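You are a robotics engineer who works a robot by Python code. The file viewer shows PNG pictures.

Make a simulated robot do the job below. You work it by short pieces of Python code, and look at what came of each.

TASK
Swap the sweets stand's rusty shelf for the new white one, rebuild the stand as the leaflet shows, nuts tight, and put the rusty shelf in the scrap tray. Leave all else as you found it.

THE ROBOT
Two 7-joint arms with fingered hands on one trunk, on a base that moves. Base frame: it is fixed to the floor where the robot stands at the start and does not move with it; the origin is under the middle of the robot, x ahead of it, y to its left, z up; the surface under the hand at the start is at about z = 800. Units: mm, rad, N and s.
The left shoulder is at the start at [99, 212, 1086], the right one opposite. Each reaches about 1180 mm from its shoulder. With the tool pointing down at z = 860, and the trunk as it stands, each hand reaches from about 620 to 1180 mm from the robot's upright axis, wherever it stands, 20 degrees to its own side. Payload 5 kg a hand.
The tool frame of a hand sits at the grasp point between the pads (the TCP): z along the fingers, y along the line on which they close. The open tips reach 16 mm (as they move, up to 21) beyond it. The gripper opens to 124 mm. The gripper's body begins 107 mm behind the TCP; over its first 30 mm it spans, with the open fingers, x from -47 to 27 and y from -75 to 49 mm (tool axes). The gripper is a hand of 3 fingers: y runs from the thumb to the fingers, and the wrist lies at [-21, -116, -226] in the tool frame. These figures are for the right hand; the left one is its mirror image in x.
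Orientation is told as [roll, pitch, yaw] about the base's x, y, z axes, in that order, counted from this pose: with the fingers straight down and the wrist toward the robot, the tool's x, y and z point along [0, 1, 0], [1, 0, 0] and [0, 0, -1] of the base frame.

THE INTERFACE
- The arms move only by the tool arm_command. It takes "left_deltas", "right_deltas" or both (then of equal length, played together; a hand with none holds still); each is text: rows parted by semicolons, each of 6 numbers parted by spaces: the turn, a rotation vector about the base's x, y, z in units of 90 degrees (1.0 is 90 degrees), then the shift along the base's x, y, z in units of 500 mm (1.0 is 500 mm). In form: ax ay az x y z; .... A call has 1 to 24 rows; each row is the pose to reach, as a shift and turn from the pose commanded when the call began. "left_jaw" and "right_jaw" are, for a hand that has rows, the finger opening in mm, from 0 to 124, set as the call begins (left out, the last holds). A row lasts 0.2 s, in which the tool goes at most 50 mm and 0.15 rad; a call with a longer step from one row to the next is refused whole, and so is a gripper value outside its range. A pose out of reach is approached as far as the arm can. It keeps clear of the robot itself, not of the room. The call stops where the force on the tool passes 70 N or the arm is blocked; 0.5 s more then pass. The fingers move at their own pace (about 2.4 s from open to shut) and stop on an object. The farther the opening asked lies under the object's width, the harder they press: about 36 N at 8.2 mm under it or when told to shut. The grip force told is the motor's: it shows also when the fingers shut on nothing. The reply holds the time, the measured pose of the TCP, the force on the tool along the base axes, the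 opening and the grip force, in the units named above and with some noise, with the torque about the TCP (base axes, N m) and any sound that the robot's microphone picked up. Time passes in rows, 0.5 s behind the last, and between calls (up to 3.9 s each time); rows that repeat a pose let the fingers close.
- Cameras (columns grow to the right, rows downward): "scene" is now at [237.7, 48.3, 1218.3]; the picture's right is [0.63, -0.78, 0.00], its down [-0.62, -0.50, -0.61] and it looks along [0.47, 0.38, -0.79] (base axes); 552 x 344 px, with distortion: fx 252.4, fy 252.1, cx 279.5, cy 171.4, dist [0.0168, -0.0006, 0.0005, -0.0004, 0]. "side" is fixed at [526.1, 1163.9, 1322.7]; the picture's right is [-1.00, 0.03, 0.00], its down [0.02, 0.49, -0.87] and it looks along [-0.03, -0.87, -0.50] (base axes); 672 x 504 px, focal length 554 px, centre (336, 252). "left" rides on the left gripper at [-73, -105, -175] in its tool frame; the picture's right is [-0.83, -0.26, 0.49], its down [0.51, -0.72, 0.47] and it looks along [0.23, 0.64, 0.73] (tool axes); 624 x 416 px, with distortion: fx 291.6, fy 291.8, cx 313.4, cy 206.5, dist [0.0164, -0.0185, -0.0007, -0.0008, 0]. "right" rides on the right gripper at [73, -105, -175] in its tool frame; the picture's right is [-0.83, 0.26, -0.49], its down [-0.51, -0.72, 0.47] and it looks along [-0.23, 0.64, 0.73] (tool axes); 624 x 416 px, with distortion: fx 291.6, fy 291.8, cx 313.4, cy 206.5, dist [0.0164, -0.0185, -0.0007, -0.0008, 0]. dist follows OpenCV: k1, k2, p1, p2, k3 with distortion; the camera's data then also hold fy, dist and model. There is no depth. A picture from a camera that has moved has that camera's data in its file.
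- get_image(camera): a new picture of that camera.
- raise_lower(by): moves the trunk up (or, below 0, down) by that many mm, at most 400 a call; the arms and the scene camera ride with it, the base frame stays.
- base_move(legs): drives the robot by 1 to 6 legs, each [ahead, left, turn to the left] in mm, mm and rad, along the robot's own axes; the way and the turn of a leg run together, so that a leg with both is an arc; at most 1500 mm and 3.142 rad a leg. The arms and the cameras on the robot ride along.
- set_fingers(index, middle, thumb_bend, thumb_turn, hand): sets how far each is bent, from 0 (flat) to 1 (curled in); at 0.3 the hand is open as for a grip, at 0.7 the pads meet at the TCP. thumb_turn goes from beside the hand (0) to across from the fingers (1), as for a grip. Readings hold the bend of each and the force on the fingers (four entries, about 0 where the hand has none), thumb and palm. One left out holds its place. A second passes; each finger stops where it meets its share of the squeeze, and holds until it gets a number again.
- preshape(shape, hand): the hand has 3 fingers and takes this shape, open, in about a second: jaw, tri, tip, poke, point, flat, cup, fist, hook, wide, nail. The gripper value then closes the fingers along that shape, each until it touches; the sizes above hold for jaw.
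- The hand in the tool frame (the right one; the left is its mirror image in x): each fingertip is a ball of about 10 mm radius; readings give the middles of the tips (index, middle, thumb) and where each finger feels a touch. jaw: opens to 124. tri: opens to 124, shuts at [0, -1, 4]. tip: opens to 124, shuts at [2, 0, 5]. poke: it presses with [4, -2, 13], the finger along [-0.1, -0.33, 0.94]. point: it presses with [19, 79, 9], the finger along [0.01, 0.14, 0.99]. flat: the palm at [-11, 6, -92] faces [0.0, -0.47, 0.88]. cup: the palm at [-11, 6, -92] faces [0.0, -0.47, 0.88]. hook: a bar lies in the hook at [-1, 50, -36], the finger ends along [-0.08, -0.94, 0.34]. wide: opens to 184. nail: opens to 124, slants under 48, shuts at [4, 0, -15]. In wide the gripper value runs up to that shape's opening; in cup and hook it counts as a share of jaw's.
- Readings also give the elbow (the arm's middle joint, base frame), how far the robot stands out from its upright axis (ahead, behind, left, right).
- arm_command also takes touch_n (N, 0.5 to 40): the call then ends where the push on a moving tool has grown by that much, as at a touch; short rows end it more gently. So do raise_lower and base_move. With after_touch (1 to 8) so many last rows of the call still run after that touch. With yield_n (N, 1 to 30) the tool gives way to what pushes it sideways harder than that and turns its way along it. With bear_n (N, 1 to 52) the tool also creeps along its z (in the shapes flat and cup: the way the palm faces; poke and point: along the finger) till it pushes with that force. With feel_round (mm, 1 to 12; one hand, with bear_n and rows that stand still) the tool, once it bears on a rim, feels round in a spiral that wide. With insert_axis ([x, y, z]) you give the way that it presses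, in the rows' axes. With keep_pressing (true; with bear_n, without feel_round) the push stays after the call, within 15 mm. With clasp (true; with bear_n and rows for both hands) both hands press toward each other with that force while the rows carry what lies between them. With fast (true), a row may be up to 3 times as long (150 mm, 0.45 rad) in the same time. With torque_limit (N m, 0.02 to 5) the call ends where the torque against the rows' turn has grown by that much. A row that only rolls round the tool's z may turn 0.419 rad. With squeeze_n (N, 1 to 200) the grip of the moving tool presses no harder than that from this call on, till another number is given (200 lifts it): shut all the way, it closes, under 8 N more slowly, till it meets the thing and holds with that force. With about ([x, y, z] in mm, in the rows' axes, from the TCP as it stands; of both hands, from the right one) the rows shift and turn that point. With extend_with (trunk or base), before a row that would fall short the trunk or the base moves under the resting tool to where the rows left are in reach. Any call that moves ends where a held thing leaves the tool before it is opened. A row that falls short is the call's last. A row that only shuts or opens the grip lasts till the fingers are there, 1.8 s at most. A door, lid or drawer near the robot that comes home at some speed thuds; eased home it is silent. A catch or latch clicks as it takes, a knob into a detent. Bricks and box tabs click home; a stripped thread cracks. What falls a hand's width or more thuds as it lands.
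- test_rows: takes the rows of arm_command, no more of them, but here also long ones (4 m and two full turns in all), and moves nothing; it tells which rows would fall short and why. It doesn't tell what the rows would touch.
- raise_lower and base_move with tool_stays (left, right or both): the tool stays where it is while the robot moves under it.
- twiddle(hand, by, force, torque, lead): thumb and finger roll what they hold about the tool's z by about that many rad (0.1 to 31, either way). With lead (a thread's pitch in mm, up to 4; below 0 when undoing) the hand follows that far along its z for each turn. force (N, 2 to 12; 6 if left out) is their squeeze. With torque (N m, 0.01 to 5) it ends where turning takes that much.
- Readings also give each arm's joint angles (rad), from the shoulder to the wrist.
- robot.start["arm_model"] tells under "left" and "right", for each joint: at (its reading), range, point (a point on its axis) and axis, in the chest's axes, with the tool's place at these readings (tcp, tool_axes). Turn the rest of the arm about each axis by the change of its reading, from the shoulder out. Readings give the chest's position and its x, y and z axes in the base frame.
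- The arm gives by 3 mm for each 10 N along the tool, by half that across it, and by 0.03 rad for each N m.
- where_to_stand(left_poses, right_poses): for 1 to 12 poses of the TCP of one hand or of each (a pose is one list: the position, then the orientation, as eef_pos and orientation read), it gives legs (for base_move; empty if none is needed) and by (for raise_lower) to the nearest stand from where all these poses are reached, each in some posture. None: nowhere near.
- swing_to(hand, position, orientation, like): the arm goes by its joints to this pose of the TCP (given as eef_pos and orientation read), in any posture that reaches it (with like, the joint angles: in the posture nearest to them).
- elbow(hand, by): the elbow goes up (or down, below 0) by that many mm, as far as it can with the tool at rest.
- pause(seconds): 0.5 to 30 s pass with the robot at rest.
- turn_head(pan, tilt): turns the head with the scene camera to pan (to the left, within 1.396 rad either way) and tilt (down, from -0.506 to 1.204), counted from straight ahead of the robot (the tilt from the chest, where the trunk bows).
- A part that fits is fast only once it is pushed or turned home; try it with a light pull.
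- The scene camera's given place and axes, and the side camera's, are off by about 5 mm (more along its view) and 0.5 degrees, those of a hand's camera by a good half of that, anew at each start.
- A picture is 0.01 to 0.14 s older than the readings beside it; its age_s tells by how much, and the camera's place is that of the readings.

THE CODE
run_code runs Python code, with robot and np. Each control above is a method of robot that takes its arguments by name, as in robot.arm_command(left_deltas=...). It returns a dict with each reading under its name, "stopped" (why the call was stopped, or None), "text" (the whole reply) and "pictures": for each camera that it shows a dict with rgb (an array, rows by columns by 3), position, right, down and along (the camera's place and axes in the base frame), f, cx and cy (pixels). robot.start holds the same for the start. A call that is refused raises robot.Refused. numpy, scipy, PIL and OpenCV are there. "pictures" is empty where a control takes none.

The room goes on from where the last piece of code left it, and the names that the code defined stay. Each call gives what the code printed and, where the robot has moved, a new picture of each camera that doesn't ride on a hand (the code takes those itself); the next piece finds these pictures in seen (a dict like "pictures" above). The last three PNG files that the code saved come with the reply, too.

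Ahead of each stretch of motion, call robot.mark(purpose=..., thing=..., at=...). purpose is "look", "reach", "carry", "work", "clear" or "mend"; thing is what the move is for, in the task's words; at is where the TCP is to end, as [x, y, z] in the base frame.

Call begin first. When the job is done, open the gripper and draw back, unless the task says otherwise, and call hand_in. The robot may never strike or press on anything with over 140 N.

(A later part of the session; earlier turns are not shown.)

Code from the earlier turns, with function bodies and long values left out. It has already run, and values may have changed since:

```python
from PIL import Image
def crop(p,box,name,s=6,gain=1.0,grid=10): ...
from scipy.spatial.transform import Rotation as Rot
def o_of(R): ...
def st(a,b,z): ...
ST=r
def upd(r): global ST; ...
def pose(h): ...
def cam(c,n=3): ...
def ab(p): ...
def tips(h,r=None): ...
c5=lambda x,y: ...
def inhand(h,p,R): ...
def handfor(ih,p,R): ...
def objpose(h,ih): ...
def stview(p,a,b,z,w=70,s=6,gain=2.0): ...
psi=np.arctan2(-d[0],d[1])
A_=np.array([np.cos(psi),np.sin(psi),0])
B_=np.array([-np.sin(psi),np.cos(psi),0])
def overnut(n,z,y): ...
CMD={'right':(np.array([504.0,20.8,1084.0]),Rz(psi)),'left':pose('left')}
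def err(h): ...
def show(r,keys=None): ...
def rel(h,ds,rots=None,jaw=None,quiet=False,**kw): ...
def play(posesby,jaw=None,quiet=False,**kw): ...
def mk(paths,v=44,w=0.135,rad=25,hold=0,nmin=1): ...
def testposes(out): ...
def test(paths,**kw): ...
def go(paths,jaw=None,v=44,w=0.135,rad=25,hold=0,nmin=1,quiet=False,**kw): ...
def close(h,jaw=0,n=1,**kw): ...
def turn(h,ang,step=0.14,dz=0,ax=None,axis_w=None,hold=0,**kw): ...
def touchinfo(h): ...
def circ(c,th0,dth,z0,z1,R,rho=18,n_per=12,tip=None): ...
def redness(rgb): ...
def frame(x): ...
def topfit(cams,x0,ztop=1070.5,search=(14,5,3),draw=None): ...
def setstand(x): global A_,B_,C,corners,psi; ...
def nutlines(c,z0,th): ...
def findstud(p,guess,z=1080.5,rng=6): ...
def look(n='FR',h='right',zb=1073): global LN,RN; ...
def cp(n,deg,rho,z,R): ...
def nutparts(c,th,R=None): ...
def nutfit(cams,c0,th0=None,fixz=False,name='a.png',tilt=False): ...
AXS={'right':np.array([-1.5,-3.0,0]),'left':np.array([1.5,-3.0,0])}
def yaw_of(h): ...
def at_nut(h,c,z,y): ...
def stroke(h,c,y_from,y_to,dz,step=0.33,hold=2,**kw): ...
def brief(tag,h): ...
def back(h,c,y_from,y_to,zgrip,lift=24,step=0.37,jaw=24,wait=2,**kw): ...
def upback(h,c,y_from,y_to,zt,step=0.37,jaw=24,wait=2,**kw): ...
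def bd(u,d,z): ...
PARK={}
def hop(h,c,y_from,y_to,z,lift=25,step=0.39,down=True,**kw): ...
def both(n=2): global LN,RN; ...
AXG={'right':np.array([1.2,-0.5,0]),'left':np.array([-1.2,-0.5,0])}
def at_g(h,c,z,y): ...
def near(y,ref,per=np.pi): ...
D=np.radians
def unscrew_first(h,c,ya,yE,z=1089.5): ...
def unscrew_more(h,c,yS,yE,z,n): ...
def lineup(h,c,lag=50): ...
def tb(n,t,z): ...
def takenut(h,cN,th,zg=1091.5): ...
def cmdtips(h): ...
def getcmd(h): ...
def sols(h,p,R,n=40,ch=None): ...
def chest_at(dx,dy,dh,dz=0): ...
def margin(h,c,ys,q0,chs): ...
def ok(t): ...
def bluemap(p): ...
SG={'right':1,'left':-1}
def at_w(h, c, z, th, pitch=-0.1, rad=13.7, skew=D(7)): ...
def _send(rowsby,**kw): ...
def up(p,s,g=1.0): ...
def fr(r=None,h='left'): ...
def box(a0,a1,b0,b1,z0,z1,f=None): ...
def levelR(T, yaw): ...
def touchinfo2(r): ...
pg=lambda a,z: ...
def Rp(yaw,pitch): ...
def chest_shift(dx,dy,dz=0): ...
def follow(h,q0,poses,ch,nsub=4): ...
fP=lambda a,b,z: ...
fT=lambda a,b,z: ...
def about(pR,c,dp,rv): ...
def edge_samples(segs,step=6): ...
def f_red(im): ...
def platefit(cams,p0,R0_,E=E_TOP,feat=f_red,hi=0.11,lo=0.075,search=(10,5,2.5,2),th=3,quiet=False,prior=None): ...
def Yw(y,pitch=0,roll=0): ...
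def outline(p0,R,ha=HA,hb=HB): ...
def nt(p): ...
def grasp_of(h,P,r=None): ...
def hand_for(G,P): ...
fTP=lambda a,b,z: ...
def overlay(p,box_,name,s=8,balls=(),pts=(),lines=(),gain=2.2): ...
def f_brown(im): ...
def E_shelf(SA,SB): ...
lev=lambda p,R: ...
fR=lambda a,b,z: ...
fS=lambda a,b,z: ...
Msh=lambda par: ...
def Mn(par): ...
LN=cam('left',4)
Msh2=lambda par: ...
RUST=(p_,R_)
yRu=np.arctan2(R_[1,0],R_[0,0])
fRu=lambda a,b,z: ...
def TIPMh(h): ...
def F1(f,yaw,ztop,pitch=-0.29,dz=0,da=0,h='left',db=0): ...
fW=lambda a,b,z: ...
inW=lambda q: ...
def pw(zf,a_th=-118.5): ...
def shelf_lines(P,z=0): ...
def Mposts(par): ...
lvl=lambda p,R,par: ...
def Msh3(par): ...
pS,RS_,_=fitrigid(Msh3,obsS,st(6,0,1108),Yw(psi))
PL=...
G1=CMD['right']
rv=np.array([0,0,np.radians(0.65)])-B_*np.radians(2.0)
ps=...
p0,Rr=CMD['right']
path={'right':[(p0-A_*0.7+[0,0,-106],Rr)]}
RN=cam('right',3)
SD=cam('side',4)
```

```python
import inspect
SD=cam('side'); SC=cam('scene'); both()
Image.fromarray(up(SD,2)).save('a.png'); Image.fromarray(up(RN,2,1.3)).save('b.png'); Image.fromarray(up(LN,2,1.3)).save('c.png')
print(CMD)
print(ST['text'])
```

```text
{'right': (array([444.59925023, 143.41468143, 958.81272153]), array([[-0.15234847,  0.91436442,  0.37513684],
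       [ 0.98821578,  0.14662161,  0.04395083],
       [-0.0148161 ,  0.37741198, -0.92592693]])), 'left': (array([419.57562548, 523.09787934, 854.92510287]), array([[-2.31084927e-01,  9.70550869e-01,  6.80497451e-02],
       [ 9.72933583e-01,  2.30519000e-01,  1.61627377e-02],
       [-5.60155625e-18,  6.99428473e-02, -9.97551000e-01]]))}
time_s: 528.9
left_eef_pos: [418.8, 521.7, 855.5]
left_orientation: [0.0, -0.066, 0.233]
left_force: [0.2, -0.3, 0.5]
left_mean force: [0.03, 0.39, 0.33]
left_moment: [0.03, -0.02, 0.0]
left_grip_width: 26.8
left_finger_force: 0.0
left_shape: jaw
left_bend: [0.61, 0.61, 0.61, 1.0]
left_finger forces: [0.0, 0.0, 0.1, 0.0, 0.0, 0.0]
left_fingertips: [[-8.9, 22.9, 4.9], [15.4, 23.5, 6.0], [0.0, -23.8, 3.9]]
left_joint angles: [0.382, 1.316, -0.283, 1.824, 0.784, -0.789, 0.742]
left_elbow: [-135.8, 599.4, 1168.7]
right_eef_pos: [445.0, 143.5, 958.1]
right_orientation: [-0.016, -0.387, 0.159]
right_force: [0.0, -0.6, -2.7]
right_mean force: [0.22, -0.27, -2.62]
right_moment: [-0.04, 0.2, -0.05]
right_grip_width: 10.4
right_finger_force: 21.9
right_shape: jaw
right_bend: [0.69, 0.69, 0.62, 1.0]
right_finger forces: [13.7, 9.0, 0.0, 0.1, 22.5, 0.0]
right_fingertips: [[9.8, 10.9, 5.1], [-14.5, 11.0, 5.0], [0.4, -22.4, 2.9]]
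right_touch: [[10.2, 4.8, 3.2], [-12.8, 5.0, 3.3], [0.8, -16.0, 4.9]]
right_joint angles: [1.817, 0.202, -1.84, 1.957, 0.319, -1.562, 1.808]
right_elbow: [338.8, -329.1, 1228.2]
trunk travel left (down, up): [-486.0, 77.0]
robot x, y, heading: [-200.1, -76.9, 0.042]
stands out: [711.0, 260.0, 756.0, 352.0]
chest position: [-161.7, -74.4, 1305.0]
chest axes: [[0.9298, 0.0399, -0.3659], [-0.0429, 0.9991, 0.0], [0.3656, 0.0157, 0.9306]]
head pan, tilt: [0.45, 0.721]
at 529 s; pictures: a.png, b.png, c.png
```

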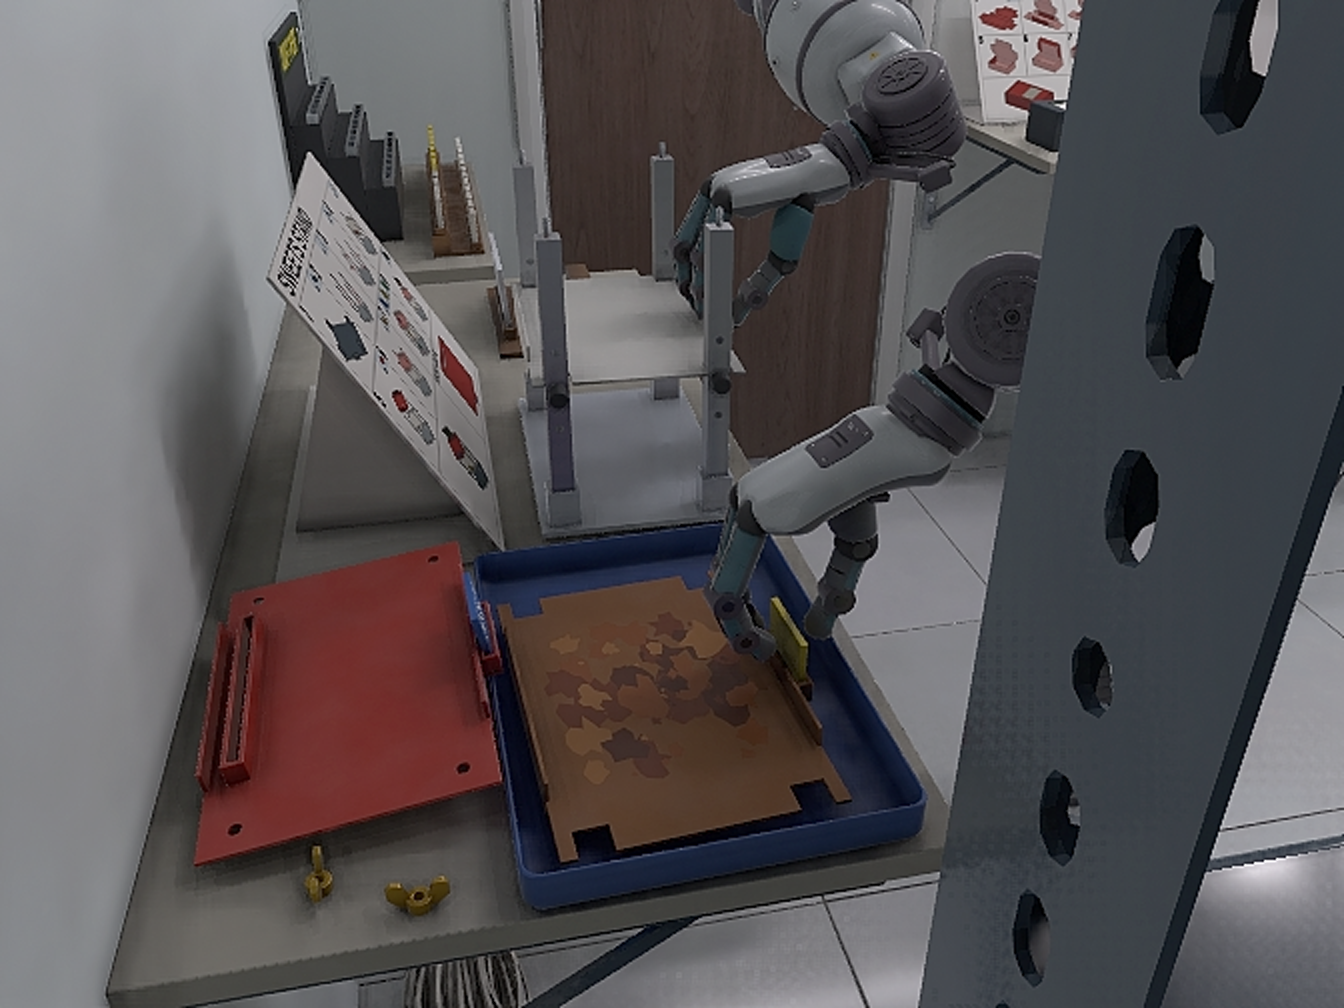

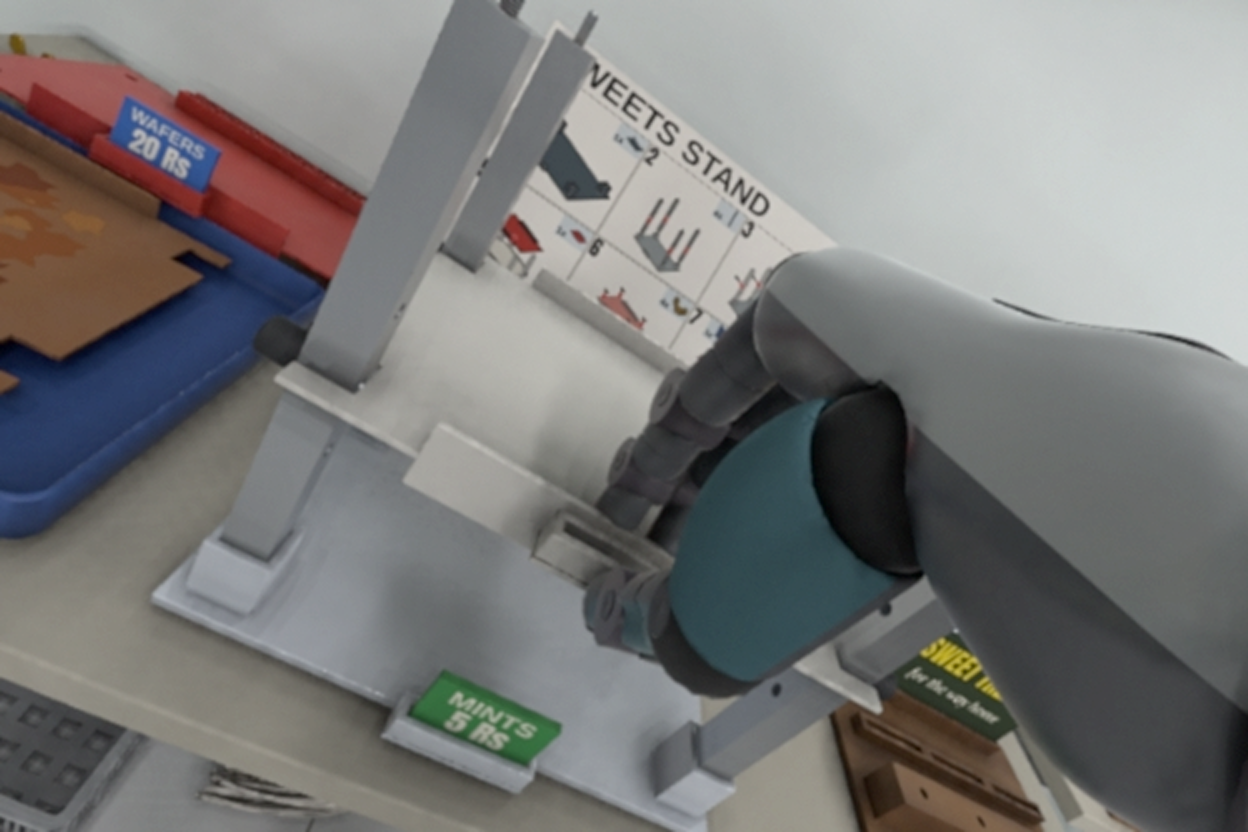

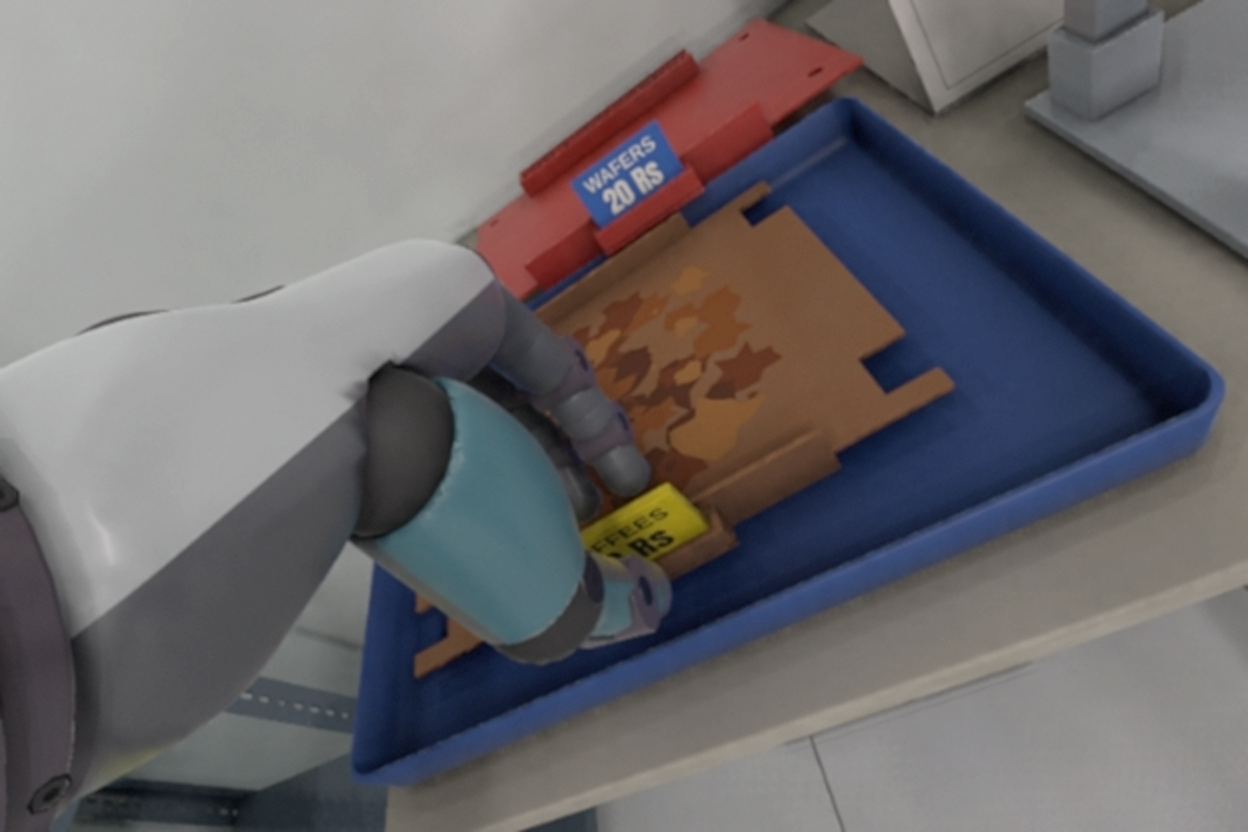

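```python
print(Msh3 if not callable(Msh3) else '')
crop(SD,(250,100,390,220),'a.png',8,1.5)
```

```text
at 529 s; pictures: a.png
```

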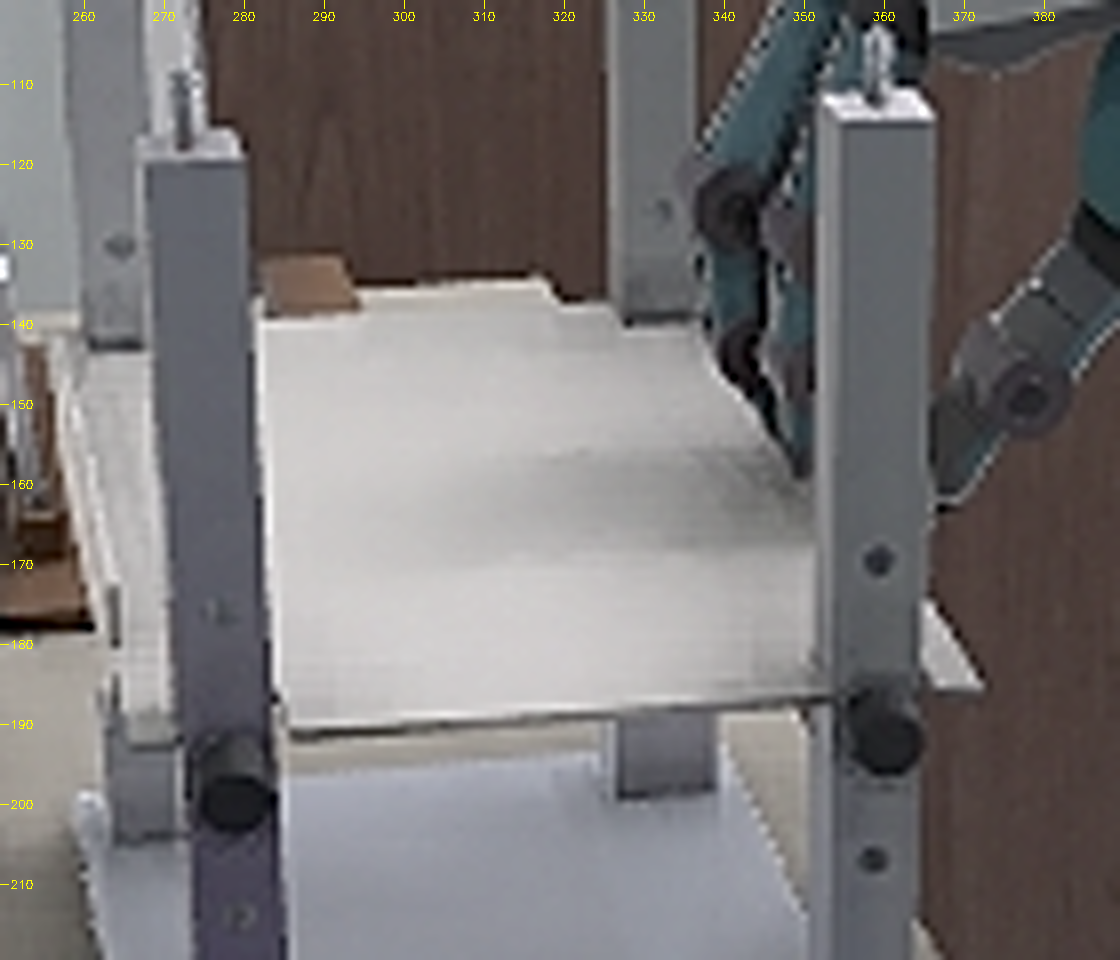

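```python
CMD['right']=(getcmd('right'),CMD['right'][1])
p,R=pose('right'); cT=p+R@np.array([0,-5.5,4.0])
G=CMD['right']
ps=[about(G,cT,[0,0,-dz],B_*dp) for dz,dp in ((0.8,0.0),(1.6,0.015),(2.2,0.035),(2.6,0.055),(2.8,0.07))]
robot.mark(purpose='carry',thing='new white shelf',at=list(ps[-1][0].round(1)))
r=play({'right':ps+[ps[-1]]*2},touch_n=5); fr(h='right'); print(touchinfo2(r))
SD=cam('side'); crop(SD,(250,100,390,220),'a.png',8,1.5)
```

```text
t 530.6 stopped: stopped in row 6 (right hand): the force on the tool changed by as much as was asked; the commanded pose now lies on the row's line, as far along as the tool got
right pos [444.7, 143.6, 957.8] ori [-0.007, -0.336, 0.161] err [ 0.1 -0.1 -0. ] [0. 0. 0.] F [0.8, -0.9, 0.0] M [-0.06, 0.17, -0.01] w 10.5 gf 21.9 q [1.815, 0.213, -1.813, 1.948, 0.374, -1.536, 1.78]
t 530.6 jaw pos [444.7, 143.6, 957.8] bend [0.7, 0.7, 0.62, 1.0] tips [[10.7, 9.7, 5.0], [-14.0, 10.2, 4.7], [0.4, -22.4, 2.9]] ff [13.2, 9.2, 0.0, 0.0, 21.7, 0.1] w 10.5 gf 21.9 F [0.8, -0.9, 0.0] M [-0.06, 0.17, -0.01] stopped stopped in row 6 (right hand): the force on the tool changed by as much as was asked; the commanded pose now lies on the row's line, as far along as the tool got
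right_touch [[9.5, 4.2, 2.6], [-13.5, 4.3, 2.8], [1.0, -15.5, 6.6]]
["right joints allow a turn about the tool's z of: [1.396, -1.745]", "stopped in row 6 (right hand): the force on the tool changed by as much as was asked; the commanded pose now lies on the row's line, as far along as the tool got"]
at 531 s; pictures: scene, side, a.png
```

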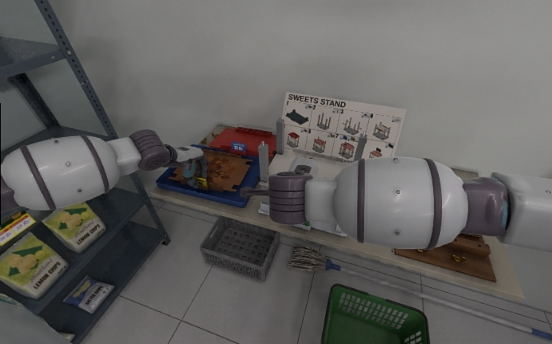

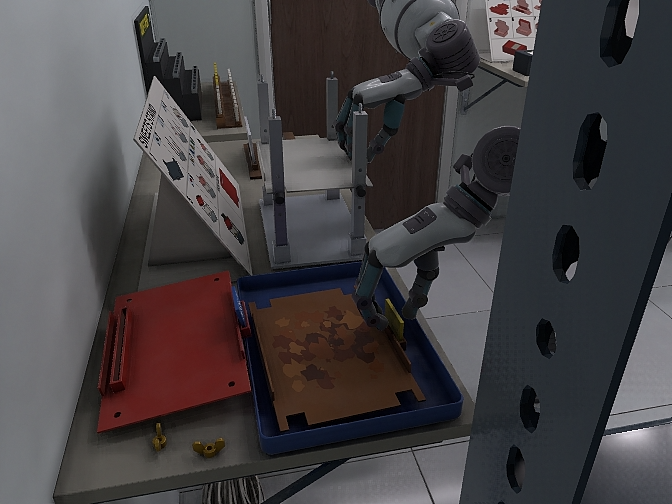

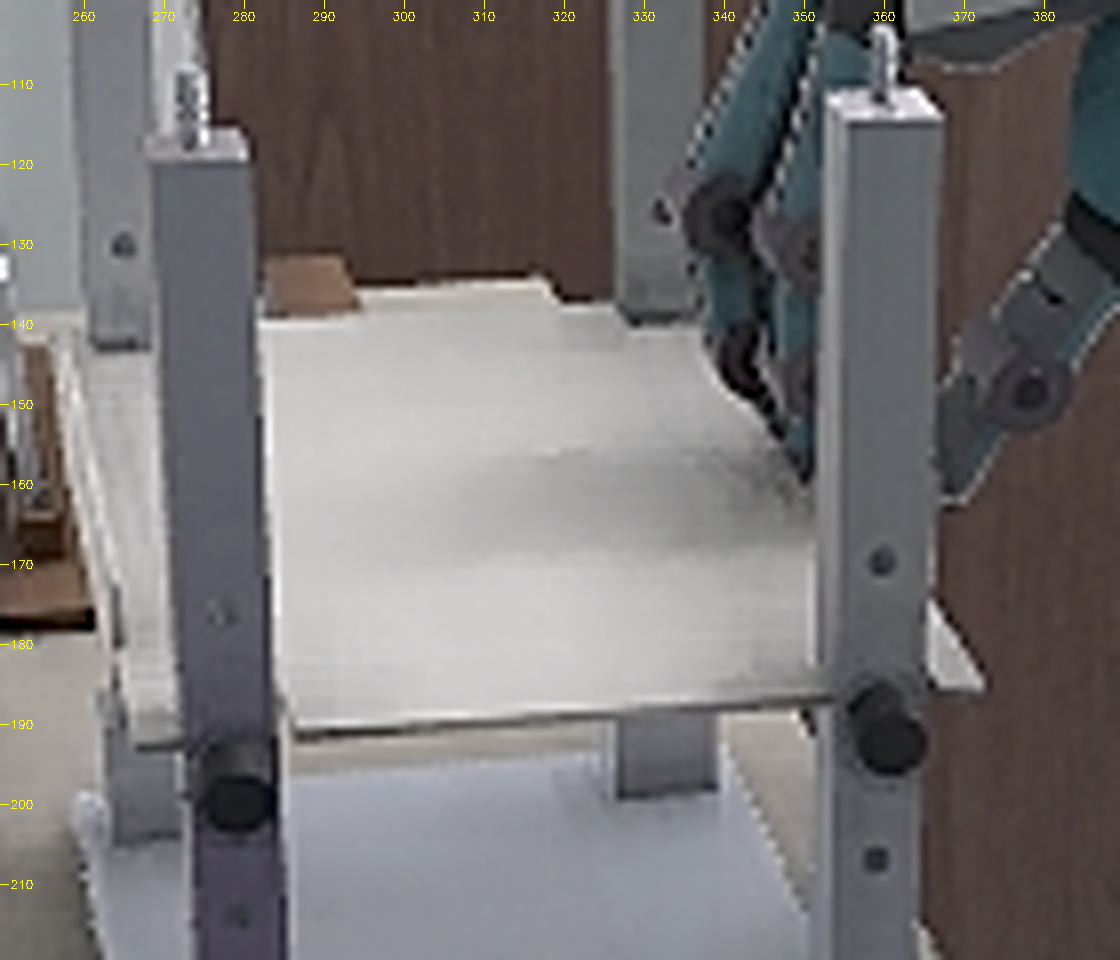

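```python
CMD['right']=(getcmd('right'),pose('right')[1])
robot.mark(purpose='clear',thing='new white shelf',at=list(CMD['right'][0].round(1)))
r=play({'right':[CMD['right']]*3,'left':[CMD['left']]*3},jaw={'right':38,'left':0},squeeze_n=10); fr(h='right'); fr(h='left'); print(touchinfo2(r))
SD=cam('side'); crop(SD,(250,100,390,220),'a.png',8,1.5)
both(); Image.fromarray(up(RN,2,1.3)).save('b.png'); overlay(LN,(250,190,400,340),'c.png',6,tips('left'))
```

```text
t 532.5 stopped: None
left pos [418.6, 521.7, 855.6] ori [0.0, -0.066, 0.23] err [-1.  -1.4  0.7] [-0.001  0.004 -0.003] F [0.5, 1.3, 0.4] M [0.03, 0.02, 0.02] w 1.2 gf 9.6 q [0.382, 1.316, -0.283, 1.824, 0.784, -0.789, 0.74]
right pos [444.3, 143.3, 955.5] ori [-0.007, -0.336, 0.161] err [-0.3  0.1 -0.7] [0. 0. 0.] F [-0.3, -0.5, -0.4] M [0.03, 0.0, 0.03] w 39.6 gf 0.1 q [1.813, 0.213, -1.813, 1.948, 0.372, -1.534, 1.78]
t 532.5 jaw pos [444.3, 143.3, 955.5] bend [0.58, 0.58, 0.57, 1.0] tips [[9.0, 28.1, 5.1], [-15.5, 28.9, 4.6], [0.6, -30.1, 3.5]] ff [0.0, 0.0, 0.0, 0.0, 0.1, 0.0] w 39.6 gf 0.1 F [0.51, -0.36, 0.46] M [0.03, 0.0, 0.03] stopped None
t 532.5 jaw pos [418.6, 521.7, 855.6] bend [0.7, 0.7, 0.69, 1.0] tips [[-8.7, 10.3, 4.4], [14.7, 9.0, 5.2], [0.6, -11.0, 3.5]] ff [5.7, 4.4, 0.0, 0.0, 9.8, 0.1] w 1.2 gf 9.6 F [0.12, 0.03, -0.08] M [0.03, 0.02, 0.02] stopped None
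left_touch [[-9.3, 2.4, 4.3], [15.4, 1.9, 4.9], [0.0, -2.9, 3.9]]
["left joints allow a turn about the tool's z of: [3.316, -1.571]", "right joints allow a turn about the tool's z of: [1.396, -1.745]"]
at 533 s; pictures: scene, side, a.png, b.png, c.png
```

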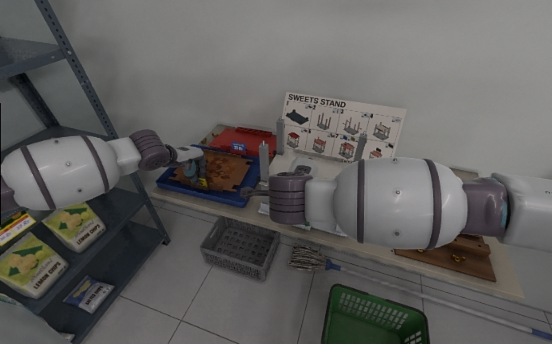

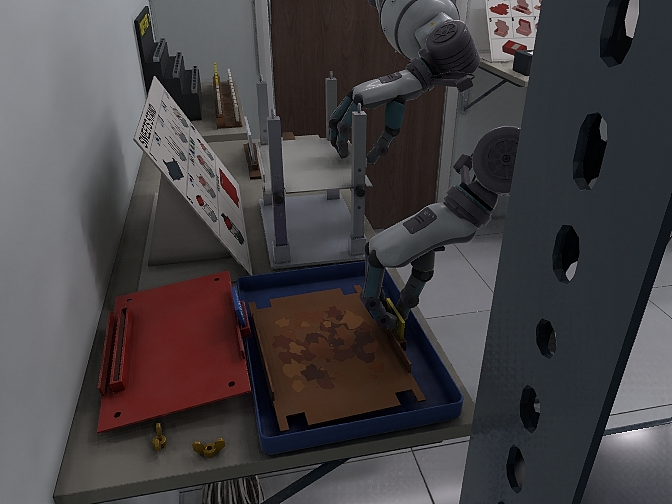

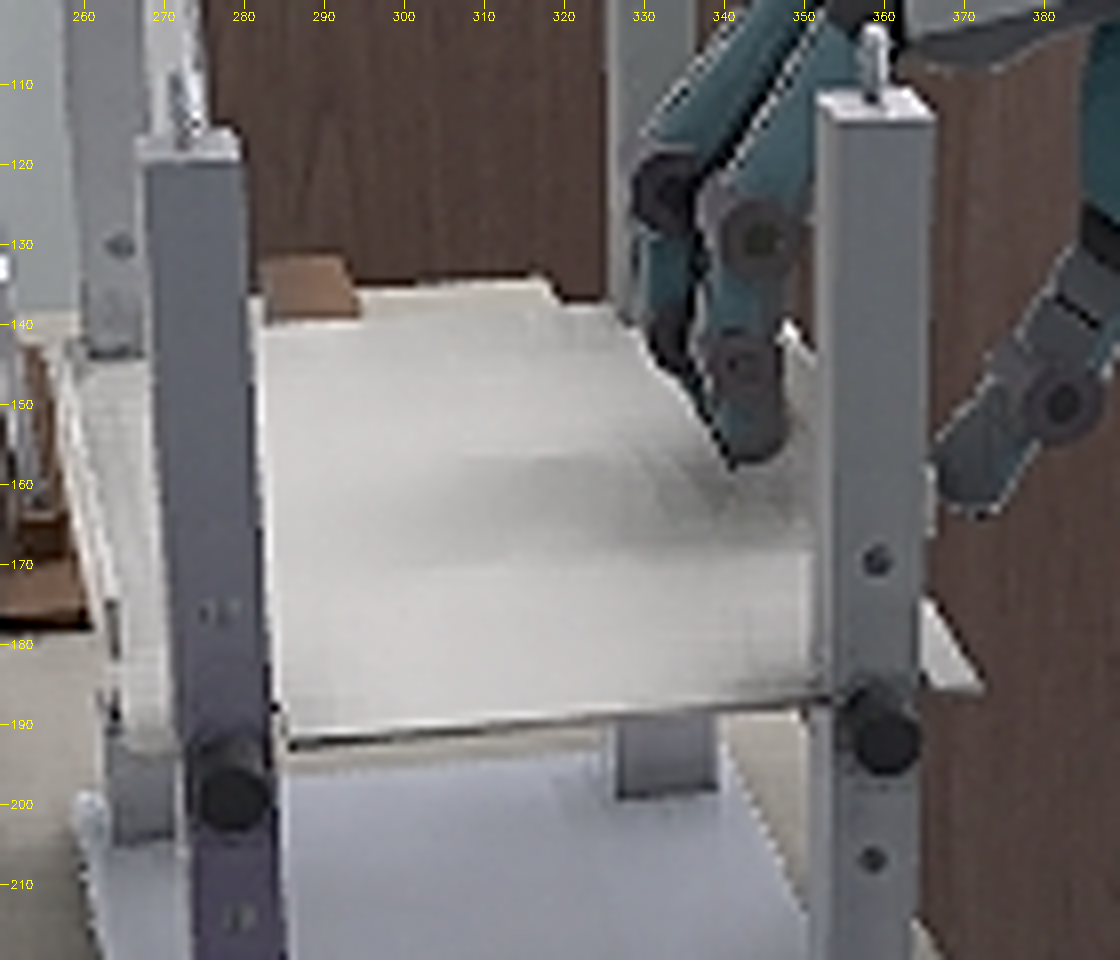

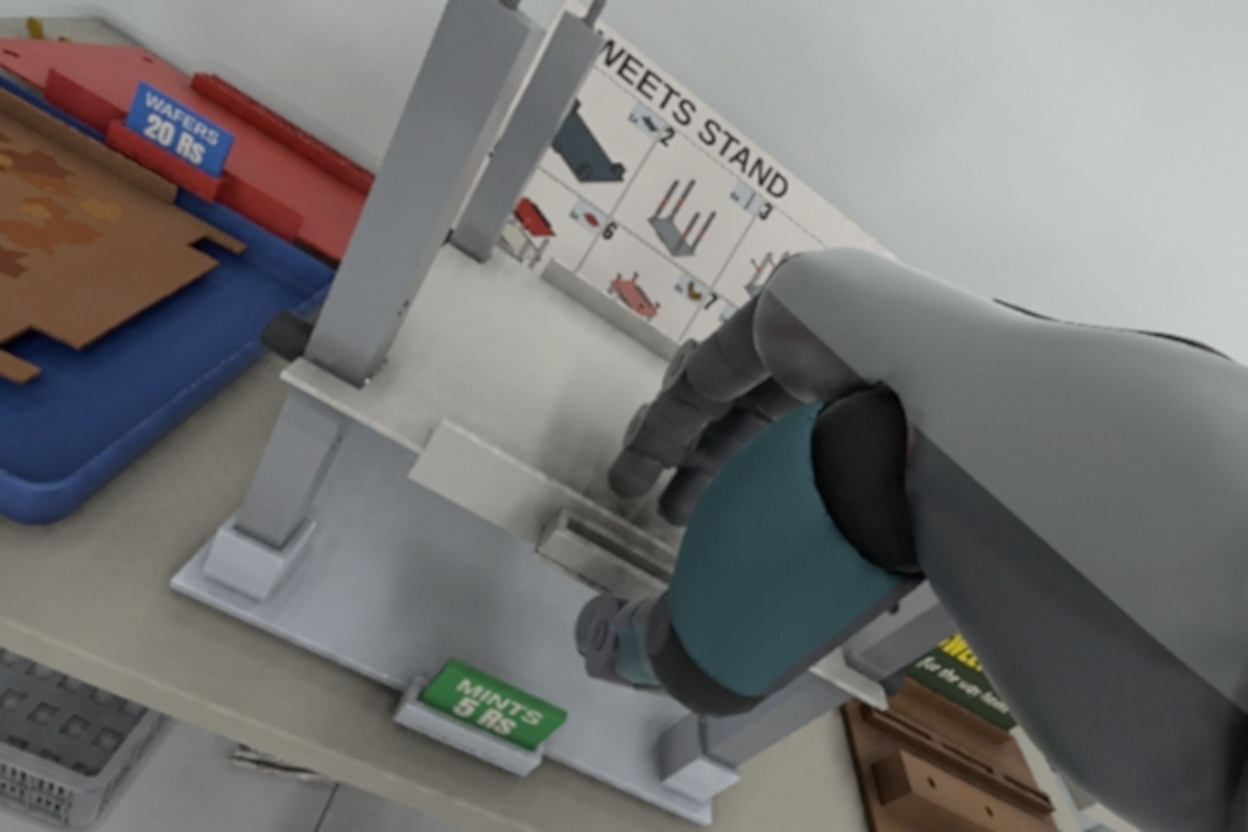

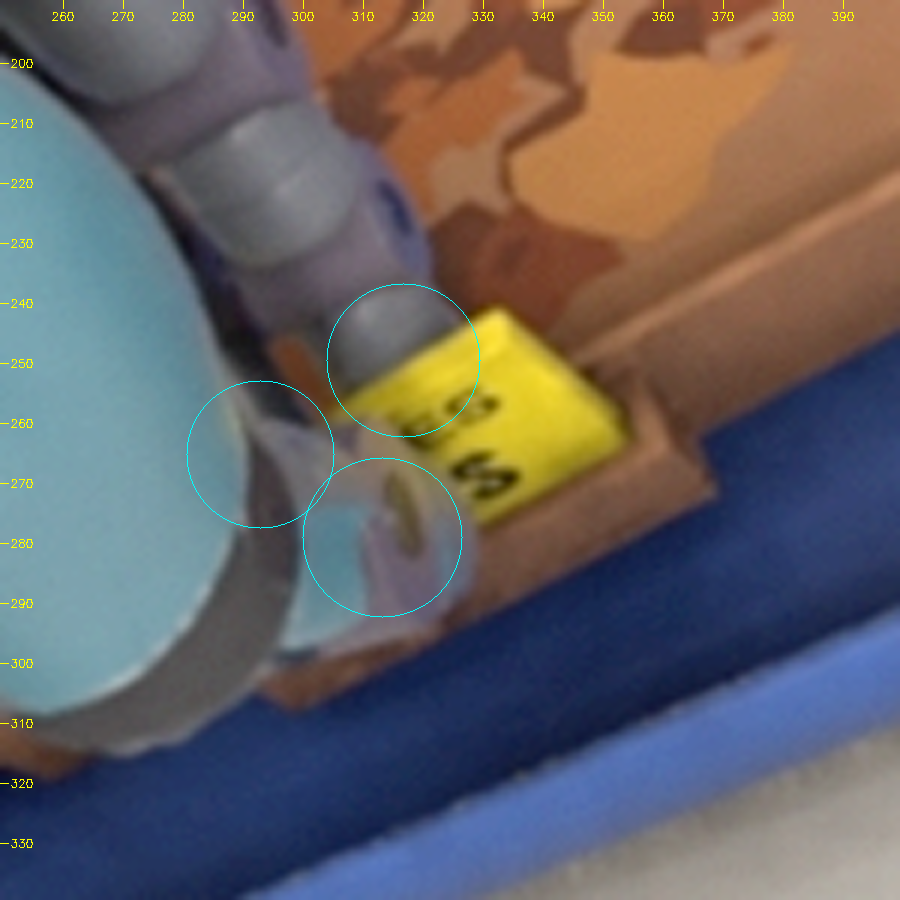

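```python
LCARD0=cam('left',4); PCARD0=pose('left')
print(RUST, PARK, SG, AXS, AXG)
Yz=lambda y:Rot.from_euler('z',y).as_matrix()
GC=grasp_of('left',(np.array(RUST[0] if isinstance(RUST,tuple) else RUST),Yz(yRu)))
pW,RW=hand_for(GC,(st(0,0,942.0),Yz(psi)))
print(ab(pW),o_of(RW))
pl,Rl=CMD['left']; pr,Rr=CMD['right']
cFR=np.array([523.4,-203.7,807.3])
pn,Rn=at_w('right',cFR,900,np.radians(100),skew=D(13))
print(pn,o_of(Rn))
pathL=[(pl+[0,0,50],Rl),(st(-122,260,1085),Rp(psi+.04,-0.07)),(st(-122,190,1112),RW),(st(-118,60,1112),RW),(pW+[0,0,90],RW),(pW+[0,0,26],RW)]
pathR=[(pr+[0,0,40],Rr),(st(-125,-10,1110),Rp(psi,-0.25)),(st(-120,-190,1120),Rp(psi,-0.2)),(pn+[-10,0,110],Rn),(pn,Rn)]
t=test({'left':pathL,'right':pathR})
```

```text
(array([514.97046847, 547.81108763, 819.28041399]), array([[ 0.97292854, -0.2310897 ,  0.00275957],
       [ 0.23108373,  0.9729311 ,  0.00231921],
       [-0.00322082, -0.00161874,  0.9999935 ]])) {'FR': (array([ 523.41715298, -203.69285255,  807.3       ]), np.float64(1.7405977738578382)), 'BR': (array([ 542.98957213, -294.76670638,  807.3       ]), np.float64(1.8462996382166783)), 'FL': (array([654.91058287, 712.70615753, 800.        ]), np.float64(0.15646758664900332)), 'BL': (array([715.68702282, 697.41744347, 800.        ]), np.float64(1.7109288486577297))} {'right': 1, 'left': -1} {'right': array([1.5, 1.5, 0. ]), 'left': array([-1.5,  1. ,  0. ])} {'right': array([ 1.2, -0.5,  0. ]), 'left': array([-1.2, -0.5,  0. ])}
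[-99.8  -3.1 978.3] [ 0.         -0.066       0.14620754]
[ 526.17112839 -219.21516253  900.04991671] [ 0.         -0.1        -0.05235988]
['every row is in reach']
at 533 s; pictures: scene, side
```

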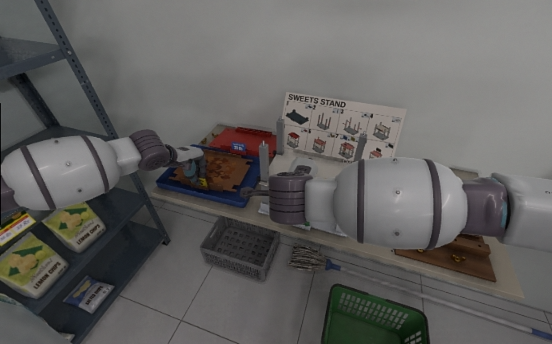

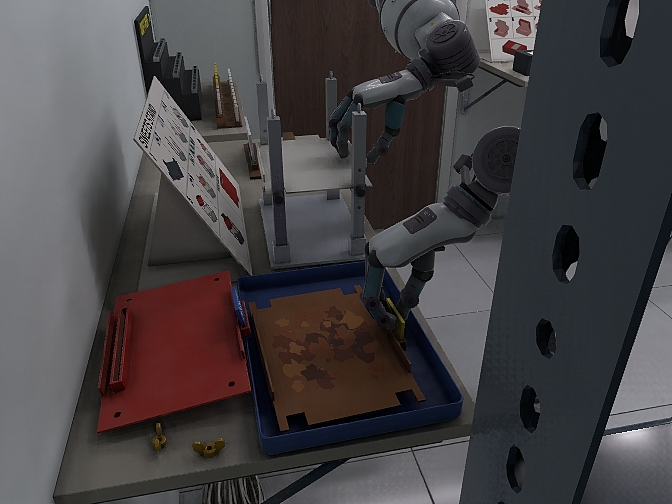

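```python
robot.mark(purpose='carry',thing='yellow price card',at=list((pW+[0,0,26]).round(1)))
r=play({'left':[(pl+[0,0,z],Rl) for z in (3,8,16,28)],'right':[(pr+[0,0,z],Rr) for z in (3,10,22,38)]},touch_n=6,quiet=True)
fr(h='left'); fr(h='right')
LN=cam('left',2); overlay(LN,(250,190,400,340),'c.png',6,tips('left'))
if not r['stopped'] and r['left_grip_width']>0.5:
    pathL[0]=(pl+[0,0,70],Rl); pathR=pathR[1:]
    if ok(test({'left':pathL,'right':pathR})):
        r=go({'left':pathL,'right':pathR},hold=1); fr(h='left')
        both(3); SD=cam('side')
        overlay(LN,(250,190,400,340),'b.png',6,tips('left')); crop(SD,(300,100,420,220),'a.png',8,1.5)
```

```text
t 534.5 jaw pos [418.8, 522.8, 883.0] bend [0.7, 0.7, 0.7, 1.0] tips [[-8.7, 10.3, 4.4], [16.8, 8.6, 4.6], [0.0, -10.8, 4.1]] ff [5.8, 4.2, 0.1, 0.1, 9.9, 0.0] w 0.4 gf 9.4 F [0.3, -0.3, 0.0] M [0.01, 0.01, 0.02] stopped None
left_touch [[-9.1, 1.3, 5.4], [15.3, 2.5, 4.9], [0.1, -2.8, 3.6]]
t 534.5 jaw pos [444.1, 144.0, 993.6] bend [0.58, 0.58, 0.57, 1.0] tips [[9.0, 28.1, 5.1], [-15.5, 28.9, 4.6], [0.6, -30.1, 3.5]] ff [0.0, 0.0, 0.0, 0.0, 0.0, 0.0] w 39.6 gf 0.0 F [-0.8, 1.1, -0.5] M [0.01, 0.04, 0.0] stopped None
at 535 s; pictures: scene, side, c.png
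```

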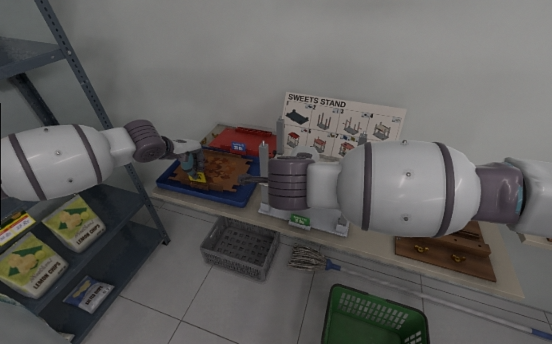

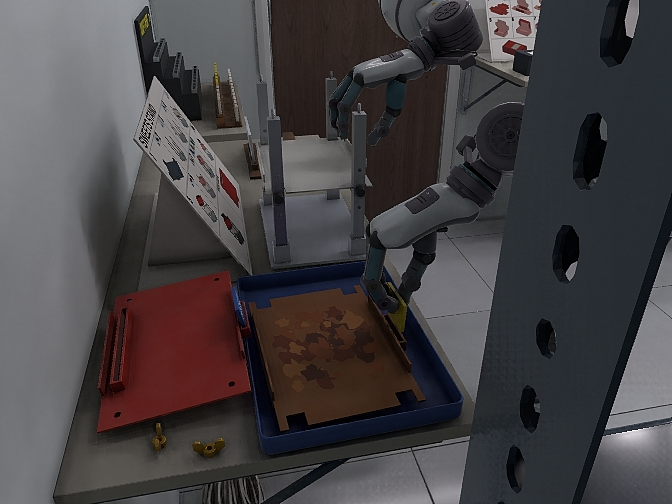

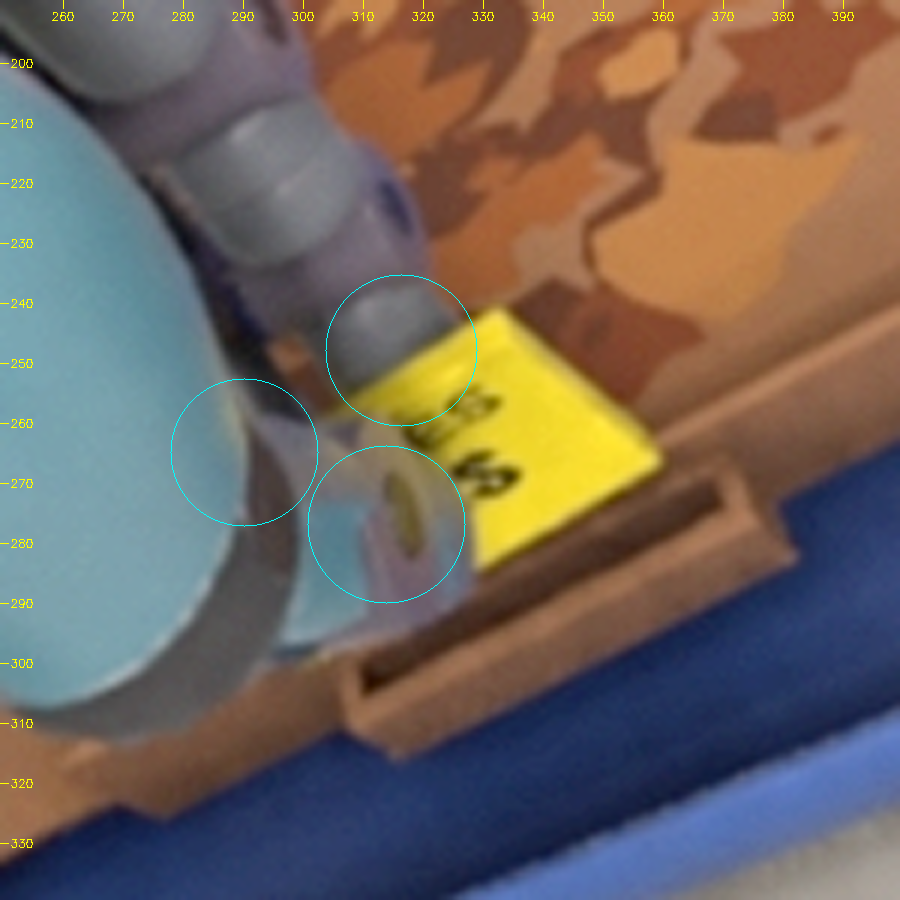

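```python
LCARD1=cam('left',5); PCARD1=pose('left')
pathL[0]=(pl+[0,0,75],Rl); pathR=pathR[1:]
pathL[-1]=(pW+[0,0,27.5],RW)
if ok(test({'left':pathL,'right':pathR})):
    r=go({'left':pathL,'right':pathR},hold=1); fr(h='left')
    both(4); SD=cam('side')
    overlay(LN,(270,220,400,340),'b.png',8,gain=1.2); crop(SD,(300,100,420,220),'a.png',8,1.5); overlay(LCARD1,(270,220,400,340),'c.png',8,gain=2)
```

```text
['every row is in reach']
t 538.2 stopped: None
left pos [442.5, 134.2, 1008.5] ori [0.003, -0.061, 0.145] err [-0.5 -3.2  2.7] [ 0.002  0.005 -0.001] F [-0.9, 0.1, 0.1] M [-0.01, 0.02, -0.01] w 0.2 gf 9.8 q [1.073, 0.78, -0.707, 2.227, 0.522, -1.693, 0.993]
right pos [525.6, -219.7, 899.3] ori [-0.004, -0.097, -0.049] err [-0.6 -0.5 -0.7] [-0.004  0.003  0.003] F [-0.1, 0.8, 0.8] M [-0.02, -0.02, 0.0] w 39.5 gf 0.0 q [1.73, 0.887, -1.724, 2.004, 0.539, -1.189, 1.492]
t 538.2 jaw pos [442.5, 134.2, 1008.5] bend [0.7, 0.7, 0.7, 1.0] tips [[-8.7, 10.3, 4.4], [15.8, 7.9, 4.9], [0.0, -10.8, 4.1]] ff [5.3, 4.4, 0.0, 0.0, 9.7, 0.0] w 0.2 gf 9.8 F [-0.9, 0.1, 0.1] M [-0.01, 0.02, -0.01] stopped None
left_touch [[-9.1, 1.5, 5.0], [16.2, 0.2, 5.2], [1.5, -2.7, 4.1]]
at 538 s; pictures: scene, side, b.png, a.png, c.png
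```

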